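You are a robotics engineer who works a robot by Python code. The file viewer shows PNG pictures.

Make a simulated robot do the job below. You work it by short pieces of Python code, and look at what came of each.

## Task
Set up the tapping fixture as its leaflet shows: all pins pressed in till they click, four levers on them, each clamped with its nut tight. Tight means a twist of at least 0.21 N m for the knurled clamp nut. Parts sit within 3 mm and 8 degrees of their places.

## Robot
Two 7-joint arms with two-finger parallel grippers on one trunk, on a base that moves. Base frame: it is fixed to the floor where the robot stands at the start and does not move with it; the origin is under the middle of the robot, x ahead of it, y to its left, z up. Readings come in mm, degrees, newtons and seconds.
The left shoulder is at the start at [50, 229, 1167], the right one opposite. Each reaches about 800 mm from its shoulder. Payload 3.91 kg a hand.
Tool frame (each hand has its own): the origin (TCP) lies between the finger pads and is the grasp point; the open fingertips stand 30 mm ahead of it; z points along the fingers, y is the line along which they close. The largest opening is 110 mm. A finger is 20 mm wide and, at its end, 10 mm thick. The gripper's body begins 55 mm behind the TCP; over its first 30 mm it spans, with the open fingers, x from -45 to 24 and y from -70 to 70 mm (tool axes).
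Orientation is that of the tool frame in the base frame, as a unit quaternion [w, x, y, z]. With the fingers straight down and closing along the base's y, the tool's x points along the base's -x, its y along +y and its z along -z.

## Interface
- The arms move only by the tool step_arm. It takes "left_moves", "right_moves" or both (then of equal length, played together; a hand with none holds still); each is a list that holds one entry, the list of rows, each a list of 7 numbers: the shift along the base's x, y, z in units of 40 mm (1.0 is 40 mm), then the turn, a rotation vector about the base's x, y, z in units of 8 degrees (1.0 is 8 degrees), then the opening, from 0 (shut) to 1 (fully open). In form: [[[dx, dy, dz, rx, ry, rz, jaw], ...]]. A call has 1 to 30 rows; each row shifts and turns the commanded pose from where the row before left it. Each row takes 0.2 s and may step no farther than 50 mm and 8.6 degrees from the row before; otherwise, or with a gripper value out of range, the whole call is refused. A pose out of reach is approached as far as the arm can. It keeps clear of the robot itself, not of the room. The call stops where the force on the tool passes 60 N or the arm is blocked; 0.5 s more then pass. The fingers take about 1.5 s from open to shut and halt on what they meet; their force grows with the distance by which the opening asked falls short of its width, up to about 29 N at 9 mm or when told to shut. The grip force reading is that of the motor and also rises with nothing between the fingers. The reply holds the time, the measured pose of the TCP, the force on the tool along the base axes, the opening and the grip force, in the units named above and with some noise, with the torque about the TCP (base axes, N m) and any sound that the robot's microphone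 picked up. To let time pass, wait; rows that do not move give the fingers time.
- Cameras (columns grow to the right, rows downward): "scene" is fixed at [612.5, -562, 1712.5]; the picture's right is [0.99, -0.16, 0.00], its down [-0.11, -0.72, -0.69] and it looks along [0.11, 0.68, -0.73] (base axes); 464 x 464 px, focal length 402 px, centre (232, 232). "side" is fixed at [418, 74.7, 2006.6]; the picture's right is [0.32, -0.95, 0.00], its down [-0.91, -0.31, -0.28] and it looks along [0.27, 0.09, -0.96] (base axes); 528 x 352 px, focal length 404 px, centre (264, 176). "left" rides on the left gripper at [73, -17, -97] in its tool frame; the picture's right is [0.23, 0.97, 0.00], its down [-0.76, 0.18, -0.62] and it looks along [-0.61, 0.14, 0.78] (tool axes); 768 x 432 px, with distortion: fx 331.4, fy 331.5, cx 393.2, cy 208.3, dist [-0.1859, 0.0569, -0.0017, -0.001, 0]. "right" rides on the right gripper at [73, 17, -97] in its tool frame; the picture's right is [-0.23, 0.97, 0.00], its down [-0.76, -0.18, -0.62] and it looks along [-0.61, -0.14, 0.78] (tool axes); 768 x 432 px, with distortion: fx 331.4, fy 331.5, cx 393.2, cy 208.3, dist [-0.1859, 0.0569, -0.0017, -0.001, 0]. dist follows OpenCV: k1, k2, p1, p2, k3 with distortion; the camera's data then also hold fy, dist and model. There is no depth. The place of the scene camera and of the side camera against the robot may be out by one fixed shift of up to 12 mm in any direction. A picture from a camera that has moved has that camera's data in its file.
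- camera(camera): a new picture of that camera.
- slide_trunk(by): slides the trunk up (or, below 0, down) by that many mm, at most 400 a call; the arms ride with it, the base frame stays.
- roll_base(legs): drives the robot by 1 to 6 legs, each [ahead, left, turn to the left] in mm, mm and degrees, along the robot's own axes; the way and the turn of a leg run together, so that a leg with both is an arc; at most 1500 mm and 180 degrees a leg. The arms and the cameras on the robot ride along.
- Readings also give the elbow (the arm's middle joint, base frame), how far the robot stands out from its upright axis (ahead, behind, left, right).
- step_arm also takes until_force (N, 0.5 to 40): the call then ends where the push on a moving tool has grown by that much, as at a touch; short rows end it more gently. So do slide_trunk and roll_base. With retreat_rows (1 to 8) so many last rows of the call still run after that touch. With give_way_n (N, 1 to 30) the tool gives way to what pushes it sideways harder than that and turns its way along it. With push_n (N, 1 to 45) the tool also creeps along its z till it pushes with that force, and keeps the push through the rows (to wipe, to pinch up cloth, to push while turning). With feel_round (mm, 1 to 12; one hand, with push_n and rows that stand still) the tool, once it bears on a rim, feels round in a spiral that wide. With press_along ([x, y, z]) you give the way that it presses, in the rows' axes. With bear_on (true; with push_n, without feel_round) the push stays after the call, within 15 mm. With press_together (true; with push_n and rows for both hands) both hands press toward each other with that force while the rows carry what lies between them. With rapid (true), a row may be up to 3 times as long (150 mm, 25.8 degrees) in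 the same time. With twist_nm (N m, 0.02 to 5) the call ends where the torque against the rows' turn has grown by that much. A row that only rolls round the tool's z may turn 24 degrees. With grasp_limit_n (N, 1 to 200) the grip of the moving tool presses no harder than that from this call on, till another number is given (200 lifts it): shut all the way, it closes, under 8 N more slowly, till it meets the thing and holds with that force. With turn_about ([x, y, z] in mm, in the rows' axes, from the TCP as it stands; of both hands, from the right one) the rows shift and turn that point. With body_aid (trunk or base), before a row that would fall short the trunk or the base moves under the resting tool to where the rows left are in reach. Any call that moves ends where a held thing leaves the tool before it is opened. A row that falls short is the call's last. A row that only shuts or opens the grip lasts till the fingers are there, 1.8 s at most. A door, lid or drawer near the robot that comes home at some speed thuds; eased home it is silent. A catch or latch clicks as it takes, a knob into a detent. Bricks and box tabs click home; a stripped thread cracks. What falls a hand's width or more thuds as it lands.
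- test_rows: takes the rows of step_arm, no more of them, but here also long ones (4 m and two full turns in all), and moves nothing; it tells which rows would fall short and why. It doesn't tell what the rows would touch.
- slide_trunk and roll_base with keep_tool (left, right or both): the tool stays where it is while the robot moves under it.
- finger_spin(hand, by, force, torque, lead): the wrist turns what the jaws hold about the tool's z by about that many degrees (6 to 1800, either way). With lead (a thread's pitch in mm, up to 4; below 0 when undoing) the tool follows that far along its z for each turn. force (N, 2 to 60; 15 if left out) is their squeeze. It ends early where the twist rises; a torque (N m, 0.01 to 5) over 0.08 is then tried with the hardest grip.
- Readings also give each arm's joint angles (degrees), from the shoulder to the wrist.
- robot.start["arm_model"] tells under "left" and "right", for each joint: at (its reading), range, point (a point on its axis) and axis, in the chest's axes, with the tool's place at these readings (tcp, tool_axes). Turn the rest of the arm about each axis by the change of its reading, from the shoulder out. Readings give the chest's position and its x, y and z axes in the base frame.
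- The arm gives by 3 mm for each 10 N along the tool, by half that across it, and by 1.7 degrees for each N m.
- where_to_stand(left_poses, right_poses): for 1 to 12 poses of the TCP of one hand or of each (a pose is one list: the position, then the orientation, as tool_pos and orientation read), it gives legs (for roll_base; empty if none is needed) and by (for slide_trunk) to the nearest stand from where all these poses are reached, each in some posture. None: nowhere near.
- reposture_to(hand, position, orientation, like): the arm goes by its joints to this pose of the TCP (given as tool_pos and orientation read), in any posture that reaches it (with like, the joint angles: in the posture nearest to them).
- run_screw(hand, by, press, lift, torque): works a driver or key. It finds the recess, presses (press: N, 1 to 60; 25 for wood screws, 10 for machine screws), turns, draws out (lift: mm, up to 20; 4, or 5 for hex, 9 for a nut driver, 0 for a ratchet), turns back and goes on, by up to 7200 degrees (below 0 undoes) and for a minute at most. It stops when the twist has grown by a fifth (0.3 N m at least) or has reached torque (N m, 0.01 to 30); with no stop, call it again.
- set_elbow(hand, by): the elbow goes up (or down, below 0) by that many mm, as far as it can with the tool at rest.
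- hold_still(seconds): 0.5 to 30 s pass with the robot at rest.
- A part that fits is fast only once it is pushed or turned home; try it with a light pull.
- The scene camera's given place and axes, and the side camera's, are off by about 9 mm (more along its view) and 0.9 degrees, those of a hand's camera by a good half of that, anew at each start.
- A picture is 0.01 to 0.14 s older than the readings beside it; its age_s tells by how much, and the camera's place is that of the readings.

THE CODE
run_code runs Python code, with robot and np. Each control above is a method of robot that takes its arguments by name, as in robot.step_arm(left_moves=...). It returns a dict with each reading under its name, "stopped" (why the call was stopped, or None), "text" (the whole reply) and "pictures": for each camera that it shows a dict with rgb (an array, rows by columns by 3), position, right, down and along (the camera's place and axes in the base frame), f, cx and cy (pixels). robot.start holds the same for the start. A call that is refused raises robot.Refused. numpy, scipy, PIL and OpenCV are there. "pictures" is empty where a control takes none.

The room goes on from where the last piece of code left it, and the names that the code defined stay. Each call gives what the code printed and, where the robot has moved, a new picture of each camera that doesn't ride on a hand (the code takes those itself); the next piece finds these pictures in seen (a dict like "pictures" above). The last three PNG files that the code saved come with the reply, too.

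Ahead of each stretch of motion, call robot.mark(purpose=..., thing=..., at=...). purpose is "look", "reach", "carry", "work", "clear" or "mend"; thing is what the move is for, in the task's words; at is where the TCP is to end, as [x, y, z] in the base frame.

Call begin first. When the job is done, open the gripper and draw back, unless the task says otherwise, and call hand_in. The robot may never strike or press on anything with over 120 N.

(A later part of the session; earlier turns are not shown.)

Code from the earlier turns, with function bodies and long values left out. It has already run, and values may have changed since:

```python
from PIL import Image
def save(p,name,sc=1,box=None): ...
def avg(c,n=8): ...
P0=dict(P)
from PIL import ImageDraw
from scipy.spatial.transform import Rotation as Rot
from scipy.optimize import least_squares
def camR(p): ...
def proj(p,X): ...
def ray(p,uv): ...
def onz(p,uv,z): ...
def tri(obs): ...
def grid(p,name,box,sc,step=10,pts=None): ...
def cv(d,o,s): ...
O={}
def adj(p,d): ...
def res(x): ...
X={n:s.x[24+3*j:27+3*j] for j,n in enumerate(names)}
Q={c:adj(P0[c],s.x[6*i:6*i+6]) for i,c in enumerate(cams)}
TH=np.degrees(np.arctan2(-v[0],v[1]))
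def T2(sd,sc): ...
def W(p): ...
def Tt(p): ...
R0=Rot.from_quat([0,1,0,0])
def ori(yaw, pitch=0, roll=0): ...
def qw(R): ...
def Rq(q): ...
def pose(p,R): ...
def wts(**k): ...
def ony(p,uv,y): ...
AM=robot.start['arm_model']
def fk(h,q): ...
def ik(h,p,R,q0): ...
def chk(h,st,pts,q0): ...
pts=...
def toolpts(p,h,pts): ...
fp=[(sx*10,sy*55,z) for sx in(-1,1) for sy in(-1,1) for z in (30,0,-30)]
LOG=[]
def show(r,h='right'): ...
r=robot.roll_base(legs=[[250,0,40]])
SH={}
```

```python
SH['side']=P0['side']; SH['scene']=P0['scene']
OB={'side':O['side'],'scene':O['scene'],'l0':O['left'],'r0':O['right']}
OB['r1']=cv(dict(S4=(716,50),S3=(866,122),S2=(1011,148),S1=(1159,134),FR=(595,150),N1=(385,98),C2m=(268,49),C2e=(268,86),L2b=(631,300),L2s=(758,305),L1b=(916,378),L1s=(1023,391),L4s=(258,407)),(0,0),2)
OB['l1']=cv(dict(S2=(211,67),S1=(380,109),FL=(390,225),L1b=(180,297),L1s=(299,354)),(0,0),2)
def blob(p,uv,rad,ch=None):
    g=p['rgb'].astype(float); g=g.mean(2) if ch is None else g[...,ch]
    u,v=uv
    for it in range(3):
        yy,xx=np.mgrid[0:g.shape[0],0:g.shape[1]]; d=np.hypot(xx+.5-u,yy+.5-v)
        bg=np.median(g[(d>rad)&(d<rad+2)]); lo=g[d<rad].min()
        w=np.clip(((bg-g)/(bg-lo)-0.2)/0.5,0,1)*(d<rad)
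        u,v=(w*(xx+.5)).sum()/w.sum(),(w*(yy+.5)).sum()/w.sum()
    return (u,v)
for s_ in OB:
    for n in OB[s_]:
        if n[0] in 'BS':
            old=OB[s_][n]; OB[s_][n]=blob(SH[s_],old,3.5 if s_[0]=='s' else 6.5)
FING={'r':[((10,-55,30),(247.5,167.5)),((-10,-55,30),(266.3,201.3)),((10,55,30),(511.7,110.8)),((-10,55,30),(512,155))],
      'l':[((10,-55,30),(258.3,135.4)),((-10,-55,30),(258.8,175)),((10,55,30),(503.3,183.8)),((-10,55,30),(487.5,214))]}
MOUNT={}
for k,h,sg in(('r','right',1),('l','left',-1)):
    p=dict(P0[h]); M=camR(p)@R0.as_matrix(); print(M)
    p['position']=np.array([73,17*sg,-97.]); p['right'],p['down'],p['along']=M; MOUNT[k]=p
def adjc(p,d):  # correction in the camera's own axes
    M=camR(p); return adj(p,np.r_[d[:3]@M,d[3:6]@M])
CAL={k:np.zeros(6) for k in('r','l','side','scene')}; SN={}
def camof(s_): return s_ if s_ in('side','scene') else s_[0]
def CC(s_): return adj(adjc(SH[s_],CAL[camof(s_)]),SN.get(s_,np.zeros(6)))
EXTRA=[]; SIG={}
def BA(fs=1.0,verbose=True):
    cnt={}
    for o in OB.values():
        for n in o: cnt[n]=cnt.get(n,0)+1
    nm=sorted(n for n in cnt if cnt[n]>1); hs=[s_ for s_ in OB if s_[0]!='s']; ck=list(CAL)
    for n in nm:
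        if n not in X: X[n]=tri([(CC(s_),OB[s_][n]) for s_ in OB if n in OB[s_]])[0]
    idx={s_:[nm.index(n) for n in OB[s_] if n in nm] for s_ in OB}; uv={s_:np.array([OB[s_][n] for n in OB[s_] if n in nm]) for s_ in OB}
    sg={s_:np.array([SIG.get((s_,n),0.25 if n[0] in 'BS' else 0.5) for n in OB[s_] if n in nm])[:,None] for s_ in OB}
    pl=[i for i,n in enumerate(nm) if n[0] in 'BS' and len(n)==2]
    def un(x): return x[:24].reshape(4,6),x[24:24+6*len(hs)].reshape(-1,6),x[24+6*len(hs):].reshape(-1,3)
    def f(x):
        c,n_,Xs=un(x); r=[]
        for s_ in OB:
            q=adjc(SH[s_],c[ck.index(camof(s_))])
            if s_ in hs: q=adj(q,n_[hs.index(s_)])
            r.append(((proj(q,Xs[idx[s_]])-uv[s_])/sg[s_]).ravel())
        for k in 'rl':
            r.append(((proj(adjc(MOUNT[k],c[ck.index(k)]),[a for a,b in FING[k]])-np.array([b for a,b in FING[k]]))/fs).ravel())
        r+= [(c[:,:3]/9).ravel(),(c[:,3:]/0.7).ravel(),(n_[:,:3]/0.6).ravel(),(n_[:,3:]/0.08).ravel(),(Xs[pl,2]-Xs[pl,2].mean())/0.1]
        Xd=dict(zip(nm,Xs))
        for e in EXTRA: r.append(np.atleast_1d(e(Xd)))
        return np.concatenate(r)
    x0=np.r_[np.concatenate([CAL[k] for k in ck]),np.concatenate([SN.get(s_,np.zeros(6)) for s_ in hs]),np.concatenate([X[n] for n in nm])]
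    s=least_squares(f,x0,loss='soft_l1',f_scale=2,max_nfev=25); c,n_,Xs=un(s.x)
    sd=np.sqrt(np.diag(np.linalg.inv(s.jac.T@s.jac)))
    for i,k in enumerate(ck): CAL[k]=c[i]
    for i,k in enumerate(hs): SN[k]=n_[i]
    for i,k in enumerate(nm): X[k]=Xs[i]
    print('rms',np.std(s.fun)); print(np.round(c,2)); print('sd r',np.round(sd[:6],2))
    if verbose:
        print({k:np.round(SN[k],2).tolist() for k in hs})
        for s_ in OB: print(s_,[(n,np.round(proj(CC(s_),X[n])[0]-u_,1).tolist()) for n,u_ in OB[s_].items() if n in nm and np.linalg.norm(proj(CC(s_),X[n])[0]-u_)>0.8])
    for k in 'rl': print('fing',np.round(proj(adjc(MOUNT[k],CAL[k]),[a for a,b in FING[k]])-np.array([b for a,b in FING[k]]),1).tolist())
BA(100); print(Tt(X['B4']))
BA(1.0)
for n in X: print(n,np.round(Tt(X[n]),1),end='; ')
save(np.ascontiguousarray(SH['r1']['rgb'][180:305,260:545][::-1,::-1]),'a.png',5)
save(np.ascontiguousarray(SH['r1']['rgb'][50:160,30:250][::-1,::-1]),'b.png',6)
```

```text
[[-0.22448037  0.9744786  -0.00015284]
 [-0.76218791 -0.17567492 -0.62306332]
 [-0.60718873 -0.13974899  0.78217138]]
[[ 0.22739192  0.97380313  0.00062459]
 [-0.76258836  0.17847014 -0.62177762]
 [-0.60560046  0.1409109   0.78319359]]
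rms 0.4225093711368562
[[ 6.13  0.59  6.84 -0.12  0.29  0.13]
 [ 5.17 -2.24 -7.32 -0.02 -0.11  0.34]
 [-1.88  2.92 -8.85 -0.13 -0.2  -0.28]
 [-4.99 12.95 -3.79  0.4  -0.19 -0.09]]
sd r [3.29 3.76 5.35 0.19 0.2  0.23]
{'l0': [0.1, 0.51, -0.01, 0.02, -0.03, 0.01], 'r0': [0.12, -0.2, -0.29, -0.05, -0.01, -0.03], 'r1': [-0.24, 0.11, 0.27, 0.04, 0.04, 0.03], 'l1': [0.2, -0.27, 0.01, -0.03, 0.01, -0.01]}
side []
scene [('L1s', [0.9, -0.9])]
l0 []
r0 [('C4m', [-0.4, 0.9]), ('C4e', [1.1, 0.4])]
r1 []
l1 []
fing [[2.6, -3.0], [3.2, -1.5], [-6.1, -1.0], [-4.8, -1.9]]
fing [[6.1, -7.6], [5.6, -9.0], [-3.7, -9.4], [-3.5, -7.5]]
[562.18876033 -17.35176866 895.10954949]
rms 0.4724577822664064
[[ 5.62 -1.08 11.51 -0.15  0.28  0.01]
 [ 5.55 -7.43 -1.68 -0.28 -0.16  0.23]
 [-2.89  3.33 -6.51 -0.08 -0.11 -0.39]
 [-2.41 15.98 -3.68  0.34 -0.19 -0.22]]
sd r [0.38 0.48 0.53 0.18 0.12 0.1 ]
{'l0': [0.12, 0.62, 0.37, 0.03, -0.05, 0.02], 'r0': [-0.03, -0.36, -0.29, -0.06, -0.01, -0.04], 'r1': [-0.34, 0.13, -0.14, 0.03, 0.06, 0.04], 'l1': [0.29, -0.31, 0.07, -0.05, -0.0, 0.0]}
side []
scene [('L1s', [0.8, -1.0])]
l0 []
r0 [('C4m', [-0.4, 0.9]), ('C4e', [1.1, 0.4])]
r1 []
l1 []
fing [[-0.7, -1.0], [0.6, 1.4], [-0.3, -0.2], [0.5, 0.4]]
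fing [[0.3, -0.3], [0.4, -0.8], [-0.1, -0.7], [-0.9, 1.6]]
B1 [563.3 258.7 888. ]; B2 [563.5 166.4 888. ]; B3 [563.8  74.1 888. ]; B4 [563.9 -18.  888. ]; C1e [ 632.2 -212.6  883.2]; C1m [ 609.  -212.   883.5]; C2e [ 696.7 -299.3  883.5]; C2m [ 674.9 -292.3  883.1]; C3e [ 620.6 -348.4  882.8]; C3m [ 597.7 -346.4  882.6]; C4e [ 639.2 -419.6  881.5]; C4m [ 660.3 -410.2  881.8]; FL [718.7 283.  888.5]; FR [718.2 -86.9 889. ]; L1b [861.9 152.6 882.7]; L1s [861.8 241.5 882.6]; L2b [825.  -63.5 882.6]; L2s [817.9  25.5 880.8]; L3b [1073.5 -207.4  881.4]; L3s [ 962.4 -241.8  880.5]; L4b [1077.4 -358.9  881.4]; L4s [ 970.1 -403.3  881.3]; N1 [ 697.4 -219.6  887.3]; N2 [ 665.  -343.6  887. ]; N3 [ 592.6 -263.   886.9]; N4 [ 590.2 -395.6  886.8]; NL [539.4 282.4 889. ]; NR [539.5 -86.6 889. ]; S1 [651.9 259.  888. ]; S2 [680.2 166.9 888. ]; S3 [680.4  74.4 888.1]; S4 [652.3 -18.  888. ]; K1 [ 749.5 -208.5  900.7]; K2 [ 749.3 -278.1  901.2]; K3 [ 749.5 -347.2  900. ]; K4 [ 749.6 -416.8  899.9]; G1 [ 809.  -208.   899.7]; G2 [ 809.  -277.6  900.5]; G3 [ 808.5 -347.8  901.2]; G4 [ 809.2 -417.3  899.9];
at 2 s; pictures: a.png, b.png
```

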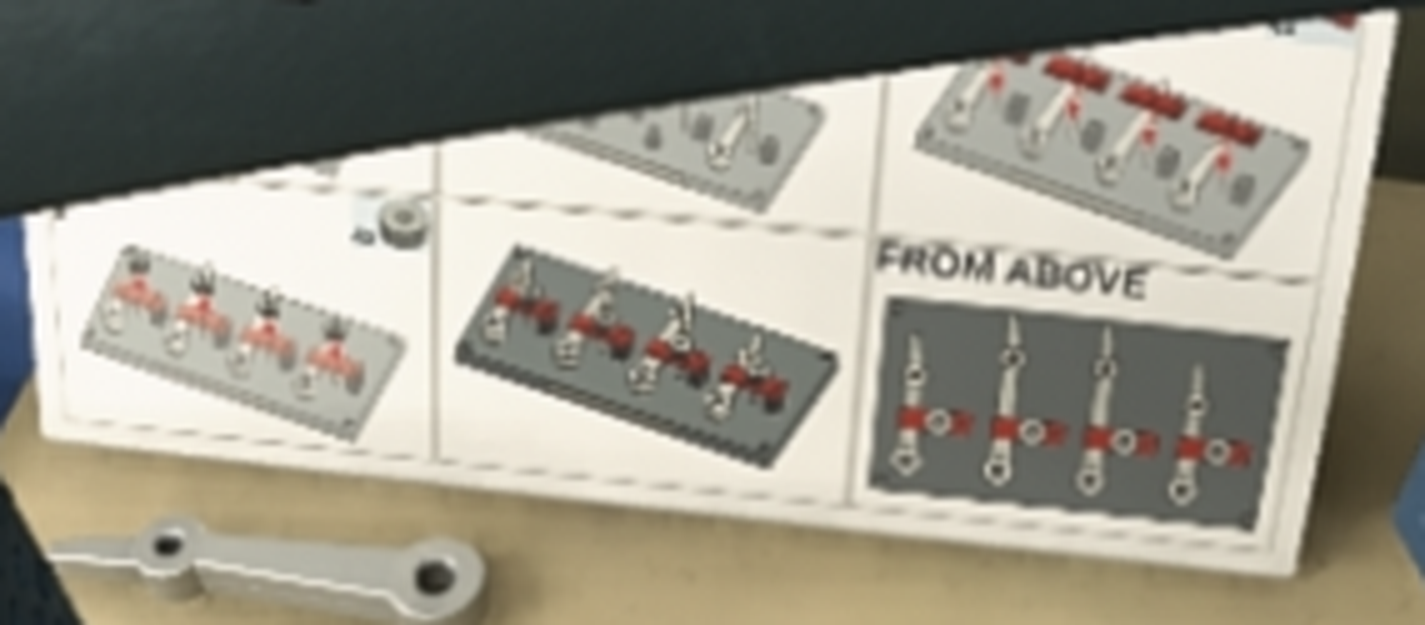

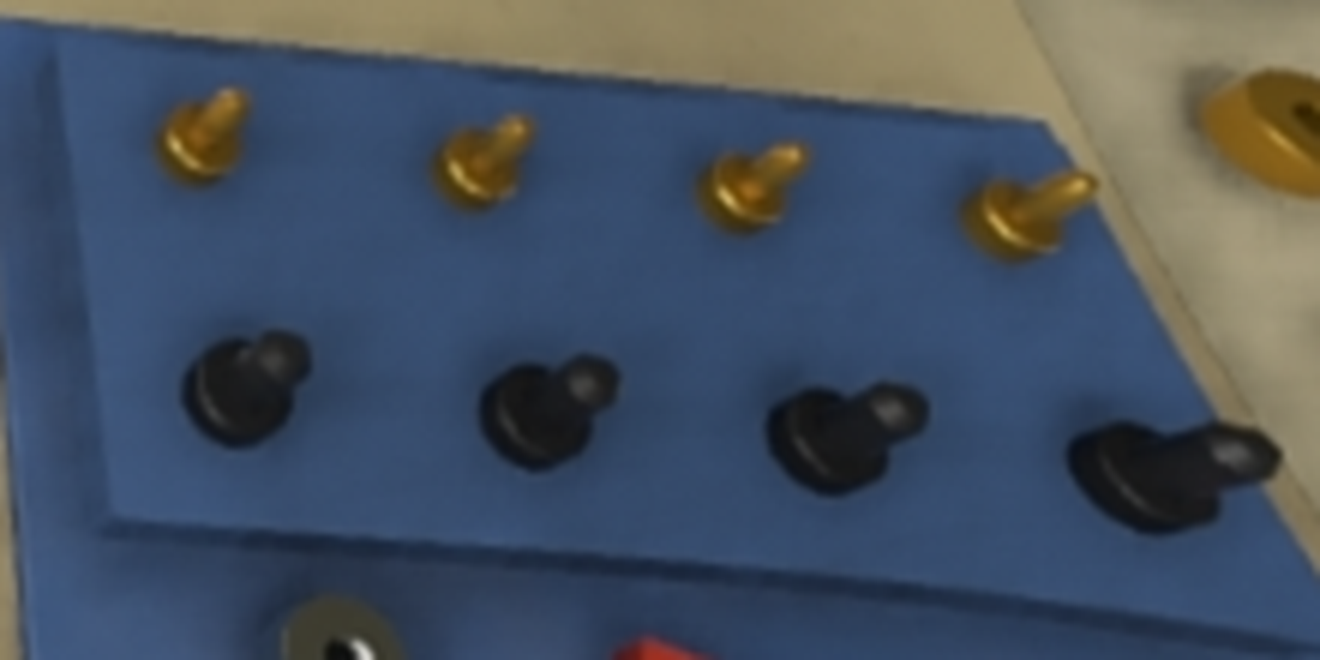

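```python
from scipy.spatial.transform import Slerp
for nm,sd,sc in [('K1',(222,412),(190,248)),('K2',(512,410),(338,440)),('K3',(799,406),(497,652)),('K4',(1088,402),(672,882)),('G1',(208,180),(384,163)),('G2',(494,176),(537,347)),('G3',(783,174),(704,550)),('G4',(1066,170),(886,772))]:
    X[nm],r_=tri([(CC('side'),(290+sd[0]/12,138+sd[1]/12)),(CC('scene'),(240+sc[0]/10,240+sc[1]/10))]); print(nm,np.round(Tt(X[nm]),1))
r=LOG[-1]
CMD={'p':np.array(r['right_tool_pos'],float),'R':Rq(r['right_orientation']),'j':1.0}
def plan(pts,R=None,gap=None,vmax=42,blend=25,rspan=(0,1),jspan=(0,0.6),nmin=2,wmax=8.0):
    P_=[CMD['p']]+[W(p) for p in pts]; R=CMD['R'] if R is None else R; j1=CMD['j'] if gap is None else gap/110
    path=[P_[0]]
    bl=blend if isinstance(blend,(list,tuple)) else [blend]*len(P_)
    for i in range(1,len(P_)-1):
        a,b,c=P_[i-1],P_[i],P_[i+1]; la,lc=np.linalg.norm(a-b),np.linalg.norm(c-b)
        A=b+(a-b)/la*min(bl[i-1],la*0.5); C=b+(c-b)/lc*min(bl[i-1],lc*0.5)
        for t in np.linspace(0,1,12): path.append((1-t)**2*A+2*t*(1-t)*b+t*t*C)
    path.append(P_[-1]); path=np.array(path); L=np.r_[0,np.cumsum(np.linalg.norm(np.diff(path,axis=0),axis=1))]
    rv=np.radians(R) if isinstance(R,np.ndarray) else (R*CMD['R'].inv()).as_rotvec()
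    n=max(nmin,int(np.ceil(np.sqrt(L[-1]/5))))
    while True:
        t=(np.arange(n)+.5)/n; w=np.minimum(1,np.minimum(t,1-t)*n/2.5+0.05); s=np.r_[0,np.cumsum(w)]/w.sum()
        pp=np.stack([np.interp(s*L[-1],L,path[:,k]) for k in range(3)],1)
        sr=np.clip((s-rspan[0])/(rspan[1]-rspan[0]),0,1); sj=np.clip((s-jspan[0])/(jspan[1]-jspan[0]),0,1)
        dp=np.diff(pp,axis=0); dr=np.diff(sr)[:,None]*np.degrees(rv)
        if np.linalg.norm(dp,axis=1).max()<=vmax and np.linalg.norm(dr,axis=1).max()<=wmax: break
        n+=1
    return [[float(a) for a in np.r_[dp[i]/40,dr[i]/8,CMD['j']+(j1-CMD['j'])*sj[i+1]]] for i in range(n)]
def run(rows,sync=False,quiet=False,**k):
    for i in range(0,len(rows),30):
        part=rows[i:i+30]
        r=robot.step_arm(right_moves=[part],**k)
        for w in part:
            CMD['p']=CMD['p']+np.array(w[:3])*40; CMD['R']=Rot.from_rotvec(np.radians(np.array(w[3:6])*8))*CMD['R']; CMD['j']=w[6]
        if r['stopped']: break
    show(r)
    d=np.array(r['right_tool_pos'])-CMD['p']
    print('   meas-cmd',np.round(Tt(d),1))
    if r['stopped'] or sync: CMD['p']=np.array(r['right_tool_pos'],float); CMD['R']=Rq(r['right_orientation'])
    return r
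def test(rows): 
    t=robot.test_rows(right_moves=[rows])['text']; print(len(rows),'rows:',t); return t
def mark(purpose,thing,p): robot.mark(purpose=purpose,thing=thing,at=[float(a) for a in W(p)])
def shot(name,n=3): SH[name]=avg('right',n); SH[name]['tool']=(np.array(LOG[-1]['right_tool_pos']),Rq(LOG[-1]['right_orientation']),CMD['p'].copy()); return CC(name)
rows=plan([(715,-175,1030)],ori(0),gap=40,jspan=(0,1)); t=test(rows)
```

```text
K1 [ 752.6 -203.1  892.9]
K2 [ 752.4 -273.3  893.1]
K3 [ 752.8 -343.   891.7]
K4 [ 752.9 -413.2  891.4]
G1 [ 812.6 -202.6  892.2]
G2 [ 812.6 -272.7  892.7]
G3 [ 812.2 -343.6  893.2]
G4 [ 812.9 -413.6  891.6]
9 rows: every row is in reach
at 2 s; pictures: scene, side
```

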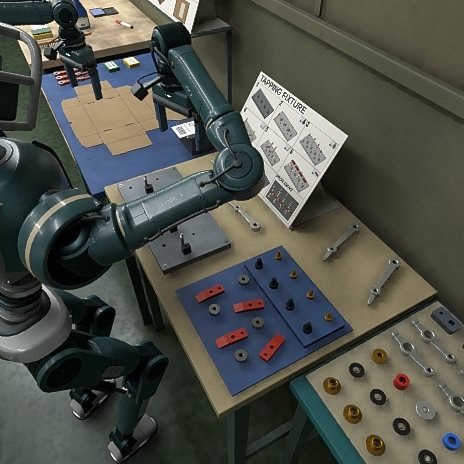

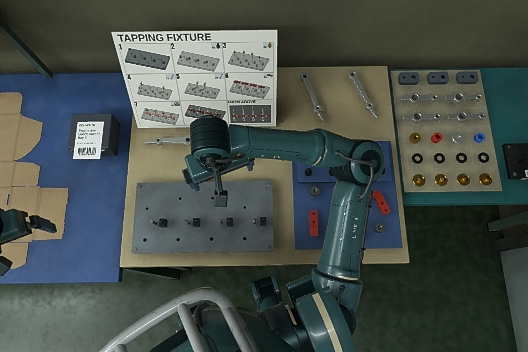

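```python
mark('reach','black pin',(752,-203,930))
r=run(rows); c=shot('r2')
grid(c,'a.png',(0,0,768,330),2,20,pts=proj(c,[X[n] for n in X]))
```

```text
t 4.7 pos [ 716.9 -173.5 1026.6] ypr [ 0.1  0.  -0. ] F [ 0.1 -0.4  0.5] T [0.   0.04 0.01] gap 39.8 grip 0.1 q [ 105.   75.  -97.  117.  -83.   95. -117.] stopped None
   extra {"right joints allow a turn about the tool's z of": [290.0, -50.0]}
   meas-cmd [ 1.9  1.5 -3.4]
at 5 s; pictures: scene, side, a.png
```

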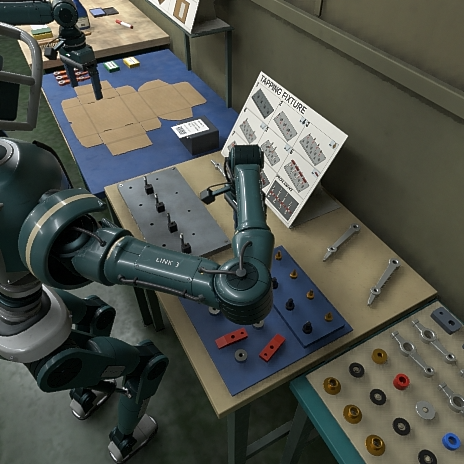

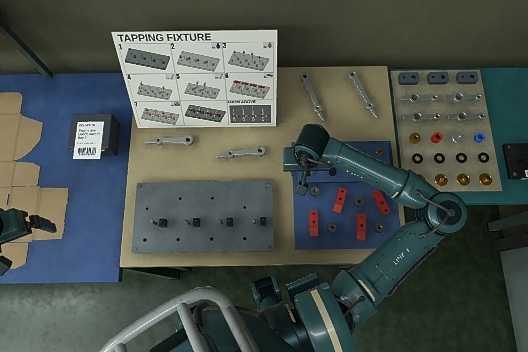

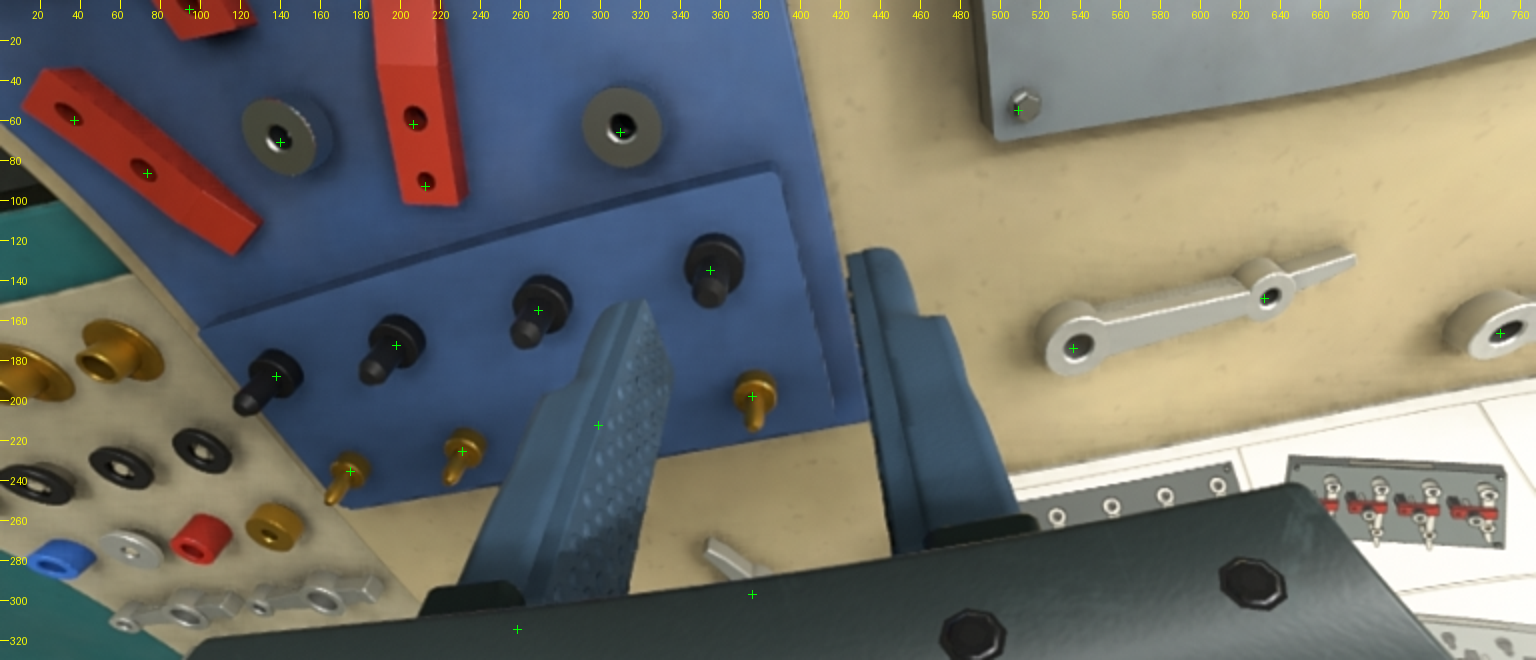

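```python
def camtool(p,R): return p['position']-R.apply([73,17,-97])
print(Tt(camtool(SH['r2'],SH['r2']['tool'][1])))
for i in range(3):
    r=robot.hold_still(seconds=0.5); show(r); p=robot.camera(camera='right')['pictures']['right']; print('  cam',Tt(camtool(p,Rq(r['right_orientation']))),p['along'],r['chest position'])
c=shot('r2')
grid(c,'a.png',(0,20,400,270),4,10,pts=proj(c,[X[n] for n in X]))
grid(c,'b.png',(400,20,768,270),4,10,pts=proj(c,[X[n] for n in X]))
```

```text
[ 717.53369755 -173.45416181 1028.1       ]
t 5.2 pos [ 716.9 -173.5 1026.5] ypr [ 0.1  0.  -0.1] F [-0.8 -0.  -0.3] T [-0.01  0.    0.  ] gap 39.8 grip 0.1 q [ 105.   75.  -97.  117.  -83.   95. -117.] stopped None
   extra {'left_mean force': [-0.09, 0.49, 0.04], 'right_mean force': [-0.06, 0.14, -0.15]}
  cam [ 717.50036019 -173.64521826 1027.90827585] [ 0.6187  0.0765 -0.7819] [224.8, 84.7, 1166.8]
t 5.7 pos [ 716.9 -173.5 1026.5] ypr [ 0.1  0.  -0.1] F [-0.9 -0.1 -0.7] T [-0.02 -0.03 -0.01] gap 39.8 grip 0.1 q [ 105.   75.  -97.  117.  -83.   95. -117.] stopped None
   extra {'left_mean force': [-0.13, -0.27, -0.26], 'right_mean force': [0.21, -0.07, -0.07]}
  cam [ 717.50036019 -173.64521826 1028.00827585] [ 0.6186  0.0764 -0.782 ] [224.8, 84.7, 1166.8]
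t 6.2 pos [ 716.9 -173.5 1026.6] ypr [ 0.1  0.  -0.1] F [ 0.7 -0.1  0. ] T [-0.03  0.01 -0.02] gap 39.8 grip 0.0 q [ 105.   75.  -97.  117.  -83.   95. -117.] stopped None
   extra {'left_mean force': [-0.04, 0.09, -0.28], 'right_mean force': [-0.28, -0.03, 0.25]}
  cam [ 717.53442408 -173.55119884 1028.00827585] [ 0.6187  0.0765 -0.7819] [224.8, 84.7, 1166.8]
at 6 s; pictures: scene, side, a.png, b.png
```

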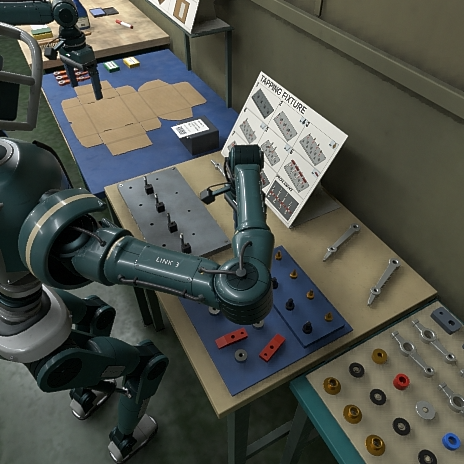

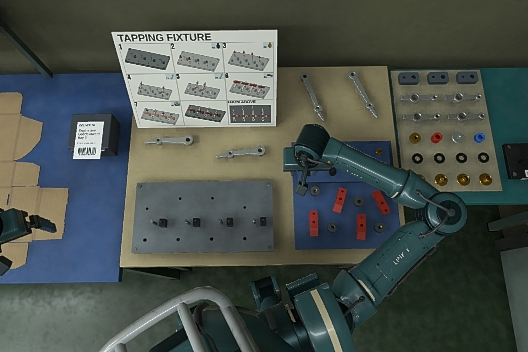

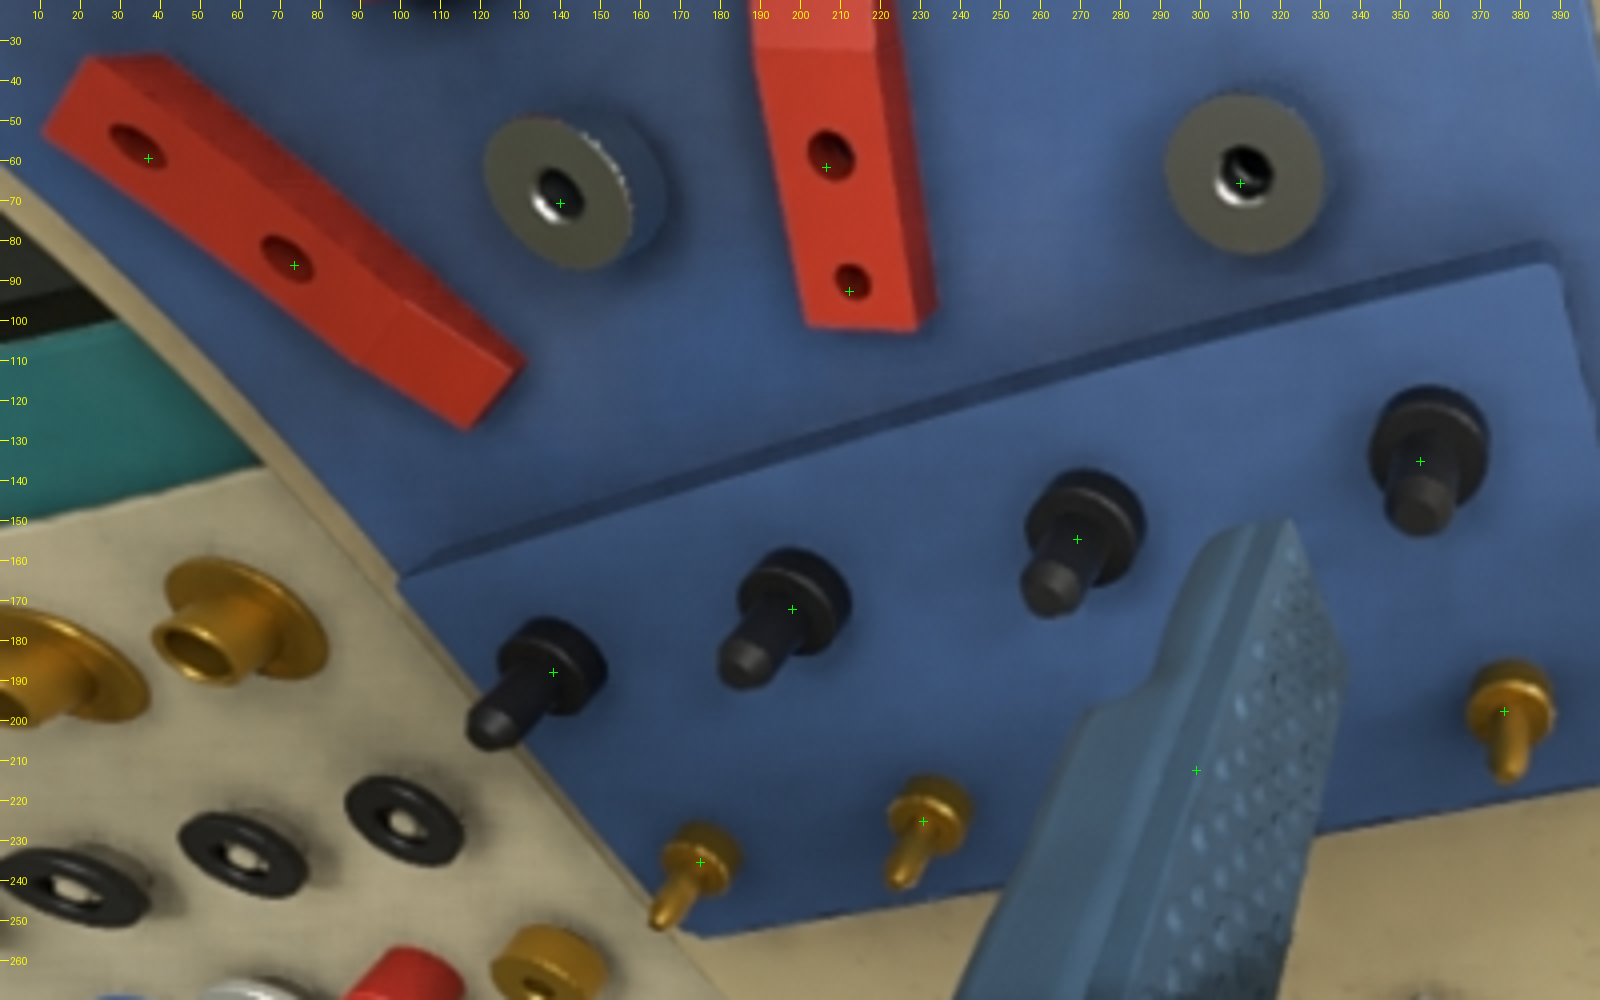

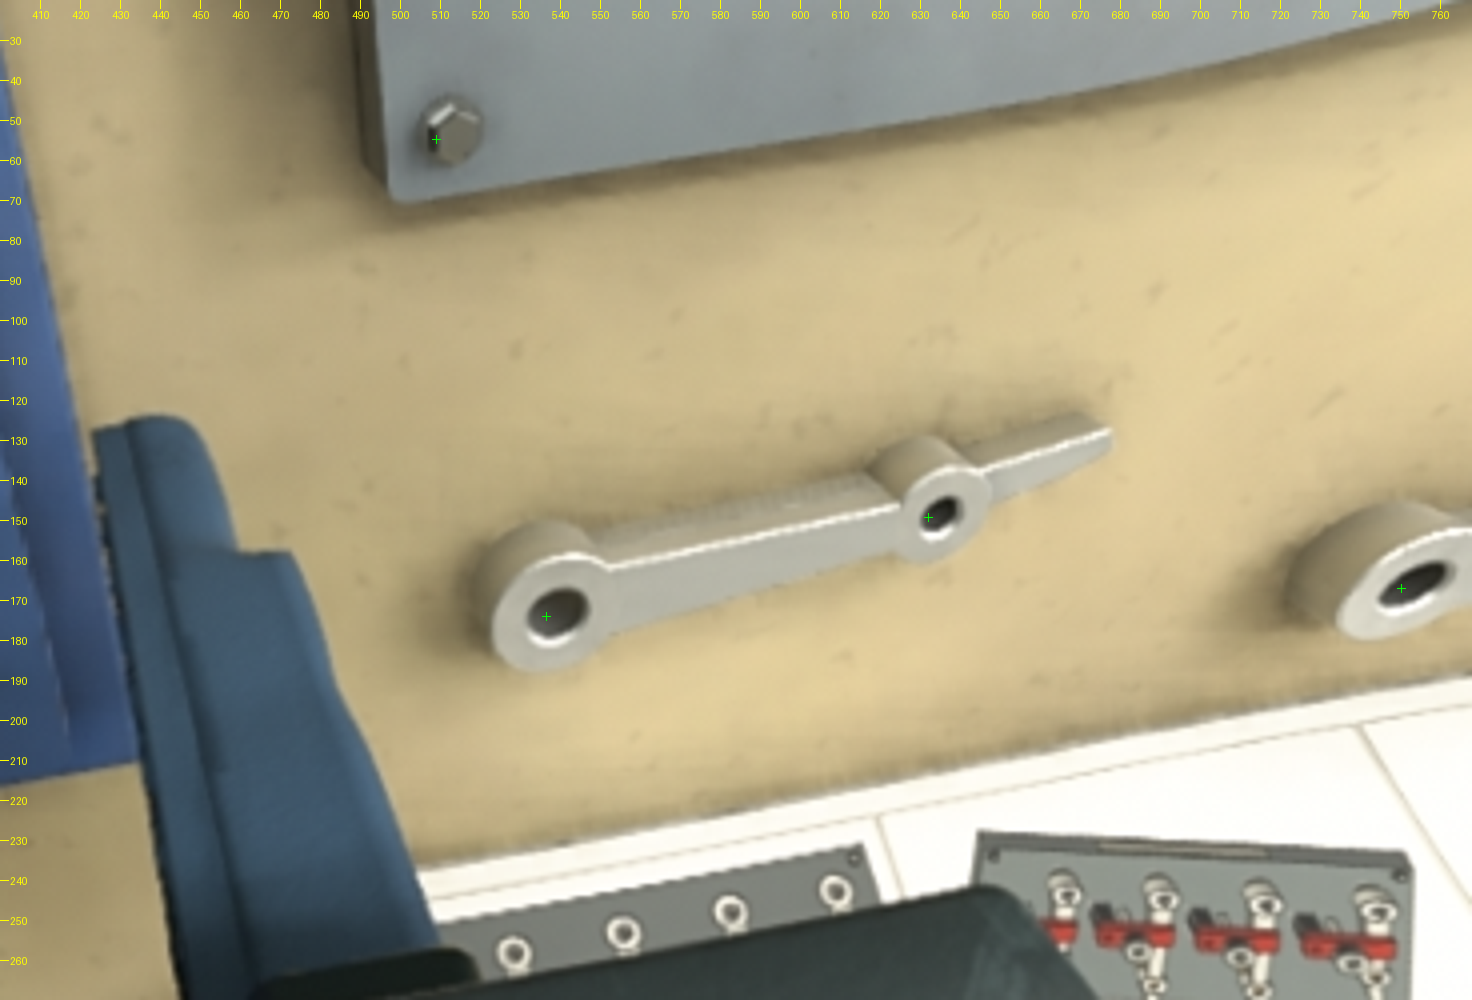

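```python
print('r1 cam tool',Tt(camtool(SH['r1'],Rq(LOG[0]['right_orientation']))),'reading',Tt(LOG[0]['right_tool_pos']))
OB['r2']=cv(dict(N1=(1245,174),N2=(558,194),C2m=(831,155),C2e=(853,282),C4m=(287,259),C4e=(137,146),K1t=(1419,512),K2t=(1049,594),K3t=(742,669),K4t=(489,733),G1t=(1508,775),G3t=(900,879),G4t=(658,922)),(0,20),4)
OB['r2'].update(cv(dict(FR=(454,134),L2b=(557,616),L2s=(940,515),L1b=(1412,585)),(400,20),4))
for k,v in dict(K1t=(287,352),K2t=(598,378),K3t=(906,405),K4t=(1258,448),G1t=(237,97),G2t=(523,123),G3t=(796,151),G4t=(1087,180)).items(): OB['r1'][k]=(250-v[0]/6,160-v[1]/6)
OB['scene'].update(cv(dict(K1t=(195,187),K2t=(345,379),K3t=(510,590),K4t=(690,824),G1t=(392,108),G2t=(549,296),G3t=(719,497),G4t=(903,719)),(240,240),10))
FING['r']+=[((10,-19.9,30),(322.5,149.5)),((10,19.9,30),(423.3,127.5))]
BA(100); print(Tt(X['B4']),Tt(X['K1t']))
BA(1.0)
for n in X: print(n,np.round(Tt(X[n]),1),end='; ')
```

```text
r1 cam tool [ 656.78390156   15.17870873 1207.        ] reading [ 655.62473551   15.60180079 1206.1       ]
rms 0.4492869143771344
[[ 7.32  1.12  7.12 -0.13  0.46 -0.03]
 [ 7.07 -2.43 -7.52 -0.05 -0.01  0.19]
 [-1.47  0.58 -8.52 -0.22 -0.35 -0.44]
 [-3.68 13.71 -0.41  0.54 -0.32 -0.22]]
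sd r [2.36 3.43 4.45 0.15 0.14 0.18]
{'l0': [-0.1, 0.31, 0.05, 0.01, -0.03, 0.0], 'r0': [0.06, -0.15, -0.35, -0.06, 0.02, -0.04], 'r1': [-0.36, 0.14, 0.1, 0.1, 0.09, -0.01], 'l1': [0.24, -0.17, -0.03, -0.03, 0.01, -0.0], 'r2': [0.19, -0.1, 0.22, -0.05, -0.04, 0.06]}
side []
scene [('L1s', [0.9, -0.9])]
l0 []
r0 [('C4m', [-0.4, 1.2]), ('C4e', [1.0, 0.5])]
r1 []
l1 []
r2 []
fing [[-1.1, -4.7], [-0.5, -3.1], [-9.5, -2.4], [-8.1, -3.0], [-2.3, -4.2], [-8.5, -2.5]]
fing [[1.7, -7.4], [1.4, -8.9], [-8.1, -8.9], [-7.9, -7.1]]
[562.4960587  -15.33508628 895.40990724] [ 750.9095636  -198.25511631  921.55758002]
rms 0.5079787914306075
[[ 5.29 -1.11 11.77 -0.13  0.37  0.01]
 [ 5.67 -7.33 -1.89 -0.24 -0.19  0.24]
 [-1.91  0.96 -4.81 -0.24 -0.19 -0.38]
 [-3.4  18.76  0.31  0.51 -0.22 -0.2 ]]
sd r [0.32 0.38 0.51 0.14 0.1  0.09]
{'l0': [-0.04, 0.79, 0.5, 0.03, -0.05, 0.03], 'r0': [0.02, -0.07, -0.33, -0.05, 0.0, -0.04], 'r1': [-0.62, 0.05, -0.12, 0.06, 0.12, -0.01], 'l1': [0.27, -0.34, 0.04, -0.05, 0.01, -0.01], 'r2': [0.36, -0.28, -0.05, -0.05, -0.04, 0.05]}
side []
scene [('L1s', [0.9, -0.9])]
l0 []
r0 [('C4m', [-0.4, 1.3]), ('C4e', [1.0, 0.5]), ('L2s', [0.4, 0.8])]
r1 []
l1 []
r2 []
fing [[-0.8, -0.9], [0.6, 1.6], [0.2, -0.0], [0.9, 0.6], [0.7, -0.8], [-1.8, 0.3]]
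fing [[0.4, -0.2], [0.5, -0.8], [-0.3, -0.7], [-1.1, 1.6]]
B1 [562.8 258.7 889. ]; B2 [563.  166.6 889. ]; B3 [563.2  74.5 889. ]; B4 [563.3 -17.5 889. ]; C1e [ 631.3 -211.6  884.2]; C1m [ 608.3 -211.1  884.4]; C2e [ 695.7 -297.8  884.2]; C2m [ 673.7 -290.6  883.9]; C3e [ 619.6 -347.   883.9]; C3m [ 596.9 -345.1  883.7]; C4e [ 638.1 -418.   882.9]; C4m [ 659.6 -408.9  883.3]; FL [717.6 283.  889.6]; FR [717.  -85.4 891.2]; L1b [860.4 152.8 883.7]; L1s [860.4 241.5 883.6]; L2b [823.5 -62.5 884.5]; L2s [816.2  26.1 882.6]; L3b [1070.9 -206.2  882.4]; L3s [ 960.3 -240.4  881.4]; L4b [1074.7 -357.   882.1]; L4s [ 968.1 -401.3  881.4]; N1 [ 696.4 -218.5  888. ]; N2 [ 663.9 -342.4  888.2]; N3 [ 591.8 -261.9  887.9]; N4 [ 589.4 -394.1  888. ]; NL [538.9 282.4 890.1]; NR [539.  -86.  889.8]; S1 [651.2 259.1 889. ]; S2 [679.4 167.1 889. ]; S3 [679.5  74.8 889. ]; S4 [651.5 -17.4 889. ]; K1 [ 752.6 -203.1  892.9]; K2 [ 752.4 -273.3  893.1]; K3 [ 752.8 -343.   891.7]; K4 [ 752.9 -413.2  891.4]; G1 [ 812.6 -202.6  892.2]; G2 [ 812.6 -272.7  892.7]; G3 [ 812.2 -343.6  893.2]; G4 [ 812.9 -413.6  891.6]; G1t [ 812.5 -201.2  913.9]; G2t [ 813.  -271.5  913.7]; G3t [ 812.8 -341.4  913.2]; G4t [ 812.4 -411.9  914.5]; K1t [ 751.8 -201.2  915.7]; K2t [ 751.5 -271.1  916.4]; K3t [ 751.8 -341.1  916.5]; K4t [ 752.  -412.   916.6];
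at 6 s; pictures: none, as the robot has not moved
```

```python
def circ(c,rad,n=48): 
    a=np.linspace(0,2*np.pi,n); return np.array([W((c[0]+rad*np.cos(t),c[1]+rad*np.sin(t),c[2])) for t in a])
def over(p,name,box,sc,curves=(),pts=None,gamma=1.0):
    q=dict(p); q['rgb']=(255*(p['rgb']/255.)**gamma).astype(np.uint8)
    grid(q,name,box,sc,10,pts=None if pts is None else proj(p,pts)); im=Image.open(name); d=ImageDraw.Draw(im)
    for cu in curves:
        uv=(proj(p,cu)-box[:2])*sc; d.line([tuple(a) for a in uv],fill='lime')
    im.save(name)
CMD['p']=camtool(SH['r2'],SH['r2']['tool'][1])
r=run(plan([(751.8,-201.2,958)],gap=20,jspan=(0,1)))
c=shot('r3'); print(Tt(camtool(SH['r3'],SH['r3']['tool'][1])))
k=Tt(X['K1t'])
over(c,'a.png',(280,80,480,280),6,[circ((k[0],k[1],z),rad) for z,rad in((885,11),(893,11),(912,6),(916,3.5))],gamma=0.6)
grid(c,'b.png',(0,0,768,330),2,20,pts=proj(c,[X[n] for n in X]))
```

```text
t 7.7 pos [ 749.3 -202.3  959.3] ypr [ 0.2  0.1 -0.1] F [-0.4 -0.9  0.3] T [-0.01 -0.01  0.  ] gap 21.7 grip 0.1 q [  96.   76. -100.  110.  -90.   86. -125.] stopped None
   extra {"right joints allow a turn about the tool's z of": [290.0, -40.0]}
   meas-cmd [-2.5 -1.1  1.3]
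[ 750.75621256 -202.48585439  958.3586884 ]
at 8 s; pictures: scene, side, a.png, b.png
```

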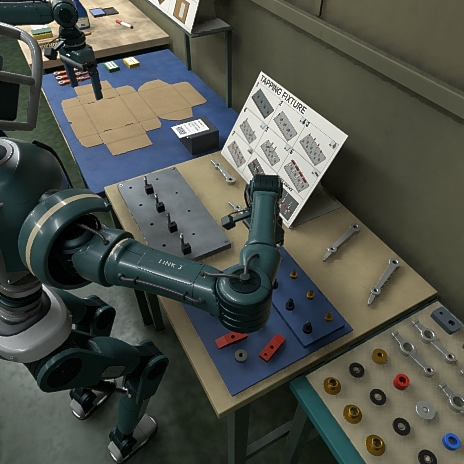

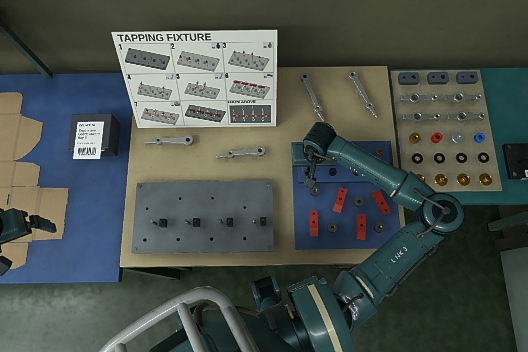

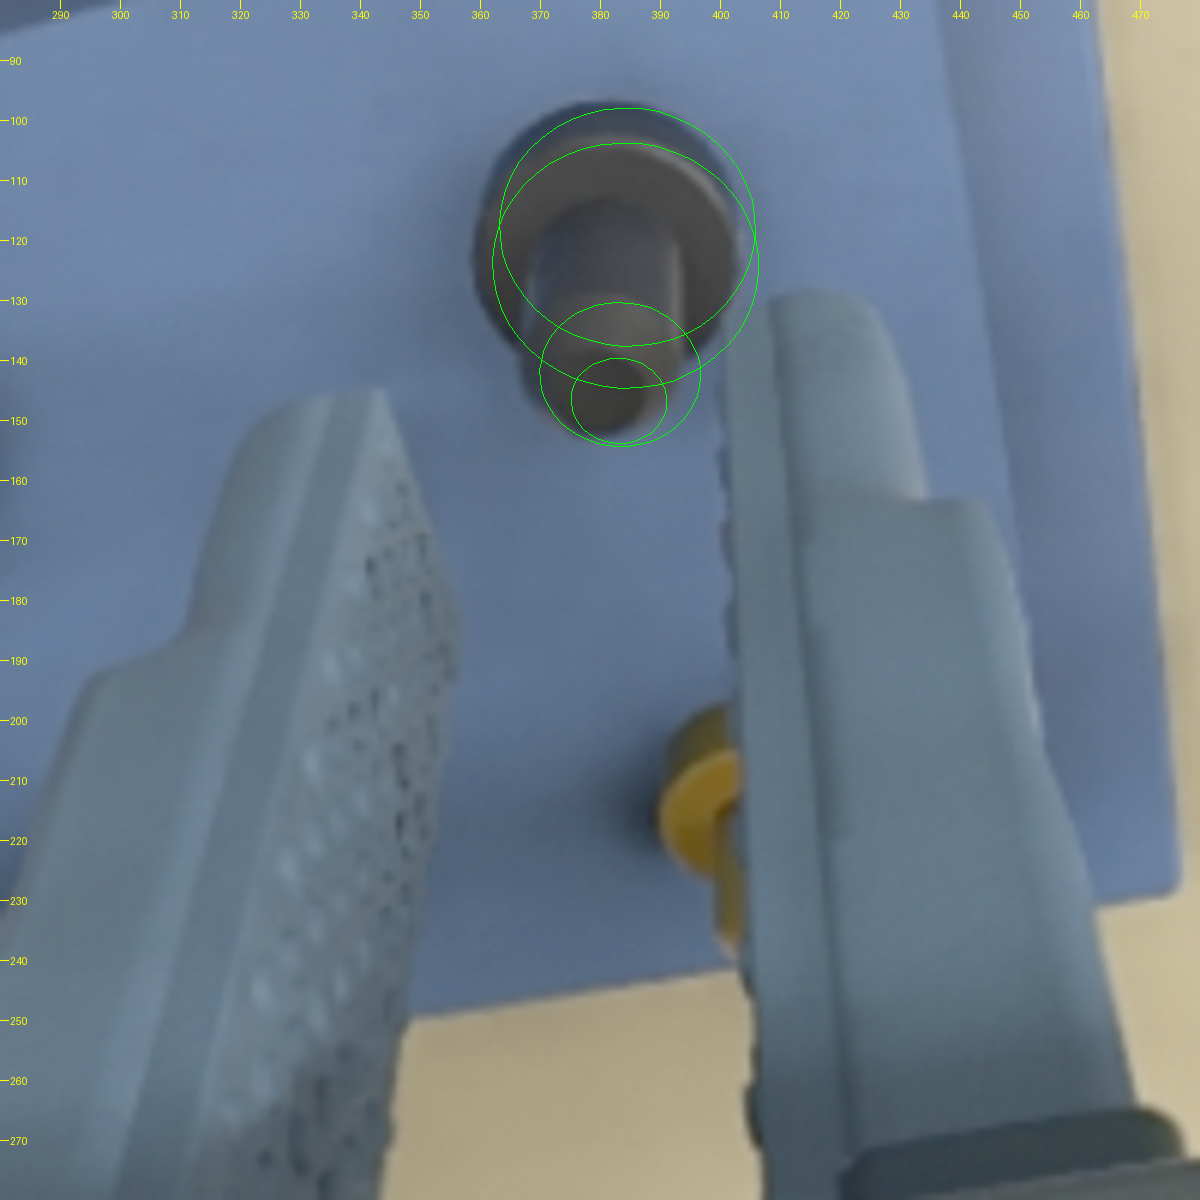

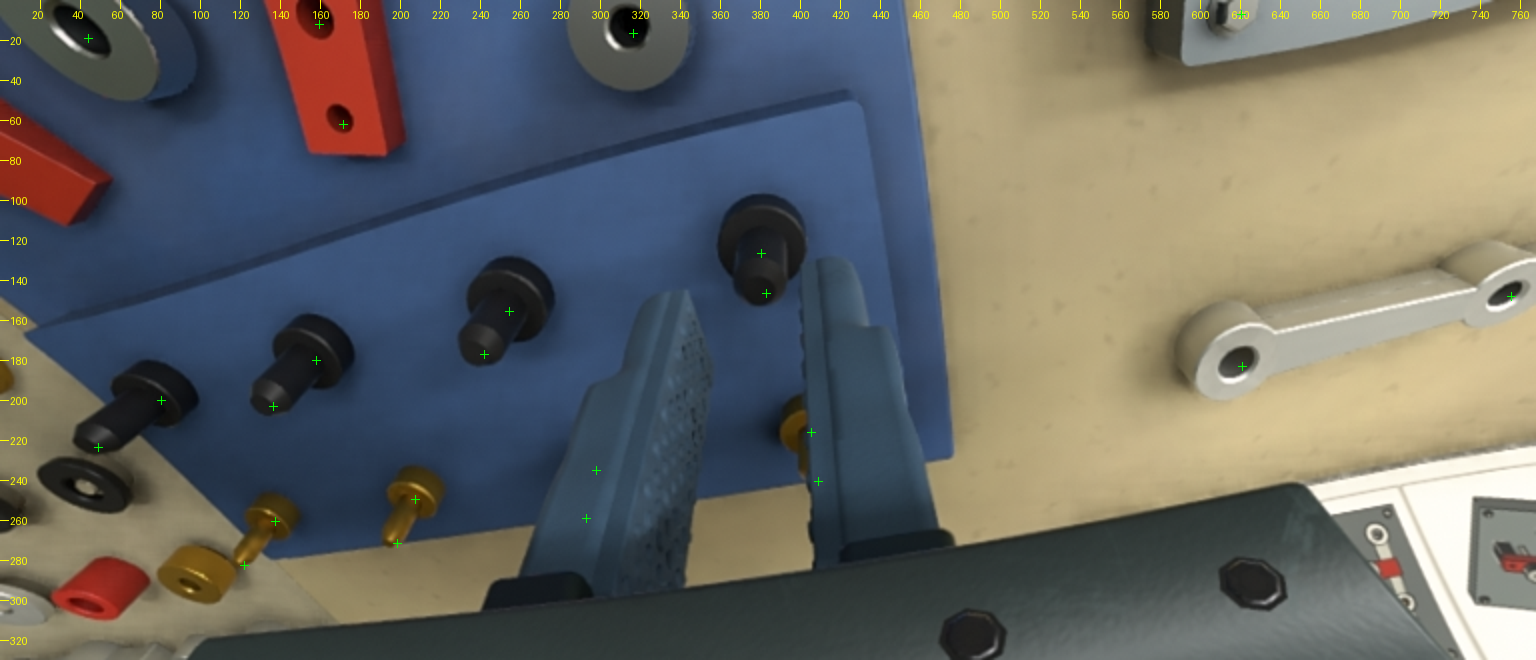

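```python
OB['r3']=cv(dict(N1=(627,27),N2=(80,32),C2e=(339,118),K1t=(762.6,291),K2t=(479,351),K3t=(268,403),K4t=(92,443),L2b=(1238,362),L2s=(1507,294),G3t=(391,541),G4t=(239,560)),(0,0),2)
FING['r']+=[((10,-10.85,30),(280+386/6,80+389/6)),((10,10.85,30),(280+722/6,80+308/6))]
BA(1.0)
def toolof(s_): 
    q=adj(SH[s_],SN.get(s_,np.zeros(6))); R=Rot.from_matrix(camR(q).T@camR(MOUNT['r'])); return q['position']-R.apply([73,17,-97]),R
for s_ in('r1','r2','r3'): print(s_,Tt(toolof(s_)[0]))
for n in ['K1t','K2t','K3t','K4t','G1t','B4']: print(n,np.round(Tt(X[n]),1),end='; ')
c=CC('r3')
over(c,'a.png',(100,210,240,300),10,gamma=0.7)
over(CC('r2'),'b.png',(340,170,420,230),12,gamma=0.7)
```

```text
rms 0.5419130919243548
[[ 5.26 -0.97 11.86 -0.06  0.34  0.03]
 [ 5.76 -7.12 -1.8  -0.17 -0.23  0.27]
 [-1.46  0.58 -4.54 -0.28 -0.19 -0.32]
 [-4.   19.02  0.51  0.49 -0.2  -0.14]]
sd r [0.29 0.34 0.52 0.13 0.09 0.09]
{'l0': [-0.01, 0.7, 0.52, 0.03, -0.05, 0.02], 'r0': [-0.08, -0.16, -0.29, -0.06, 0.01, -0.04], 'r1': [-0.64, -0.09, -0.16, 0.06, 0.13, -0.04], 'l1': [0.32, -0.31, 0.01, -0.05, 0.01, -0.0], 'r2': [0.09, -0.65, -0.17, -0.07, -0.01, 0.02], 'r3': [0.3, 0.6, 0.15, 0.03, -0.03, 0.07]}
side []
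scene [('L1s', [0.9, -0.9])]
l0 []
r0 [('C4m', [-0.5, 1.4]), ('C4e', [1.0, 0.6]), ('L2s', [0.3, 0.8])]
r1 []
l1 []
r2 [('K1t', [0.5, 0.8]), ('L2b', [-0.3, -0.8])]
r3 []
fing [[-0.7, -0.8], [0.7, 1.7], [0.5, -0.2], [1.2, 0.5], [0.9, -0.8], [-1.6, 0.3], [0.5, -0.9], [-1.7, 1.1]]
fing [[0.4, -0.2], [0.5, -0.7], [-0.2, -0.8], [-0.9, 1.6]]
r1 [ 656.03480232   15.2381603  1206.74627935]
r2 [ 717.45165399 -174.15230354 1027.87115056]
r3 [ 751.33401601 -202.29182513  958.62068451]
K1t [ 751.4 -201.4  916.1]; K2t [ 750.8 -271.4  916.5]; K3t [ 751.1 -341.5  916.5]; K4t [ 751.1 -412.3  916.5]; G1t [ 811.8 -201.6  913.7]; B4 [562.9 -17.8 888.8];
at 8 s; pictures: a.png, b.png
```

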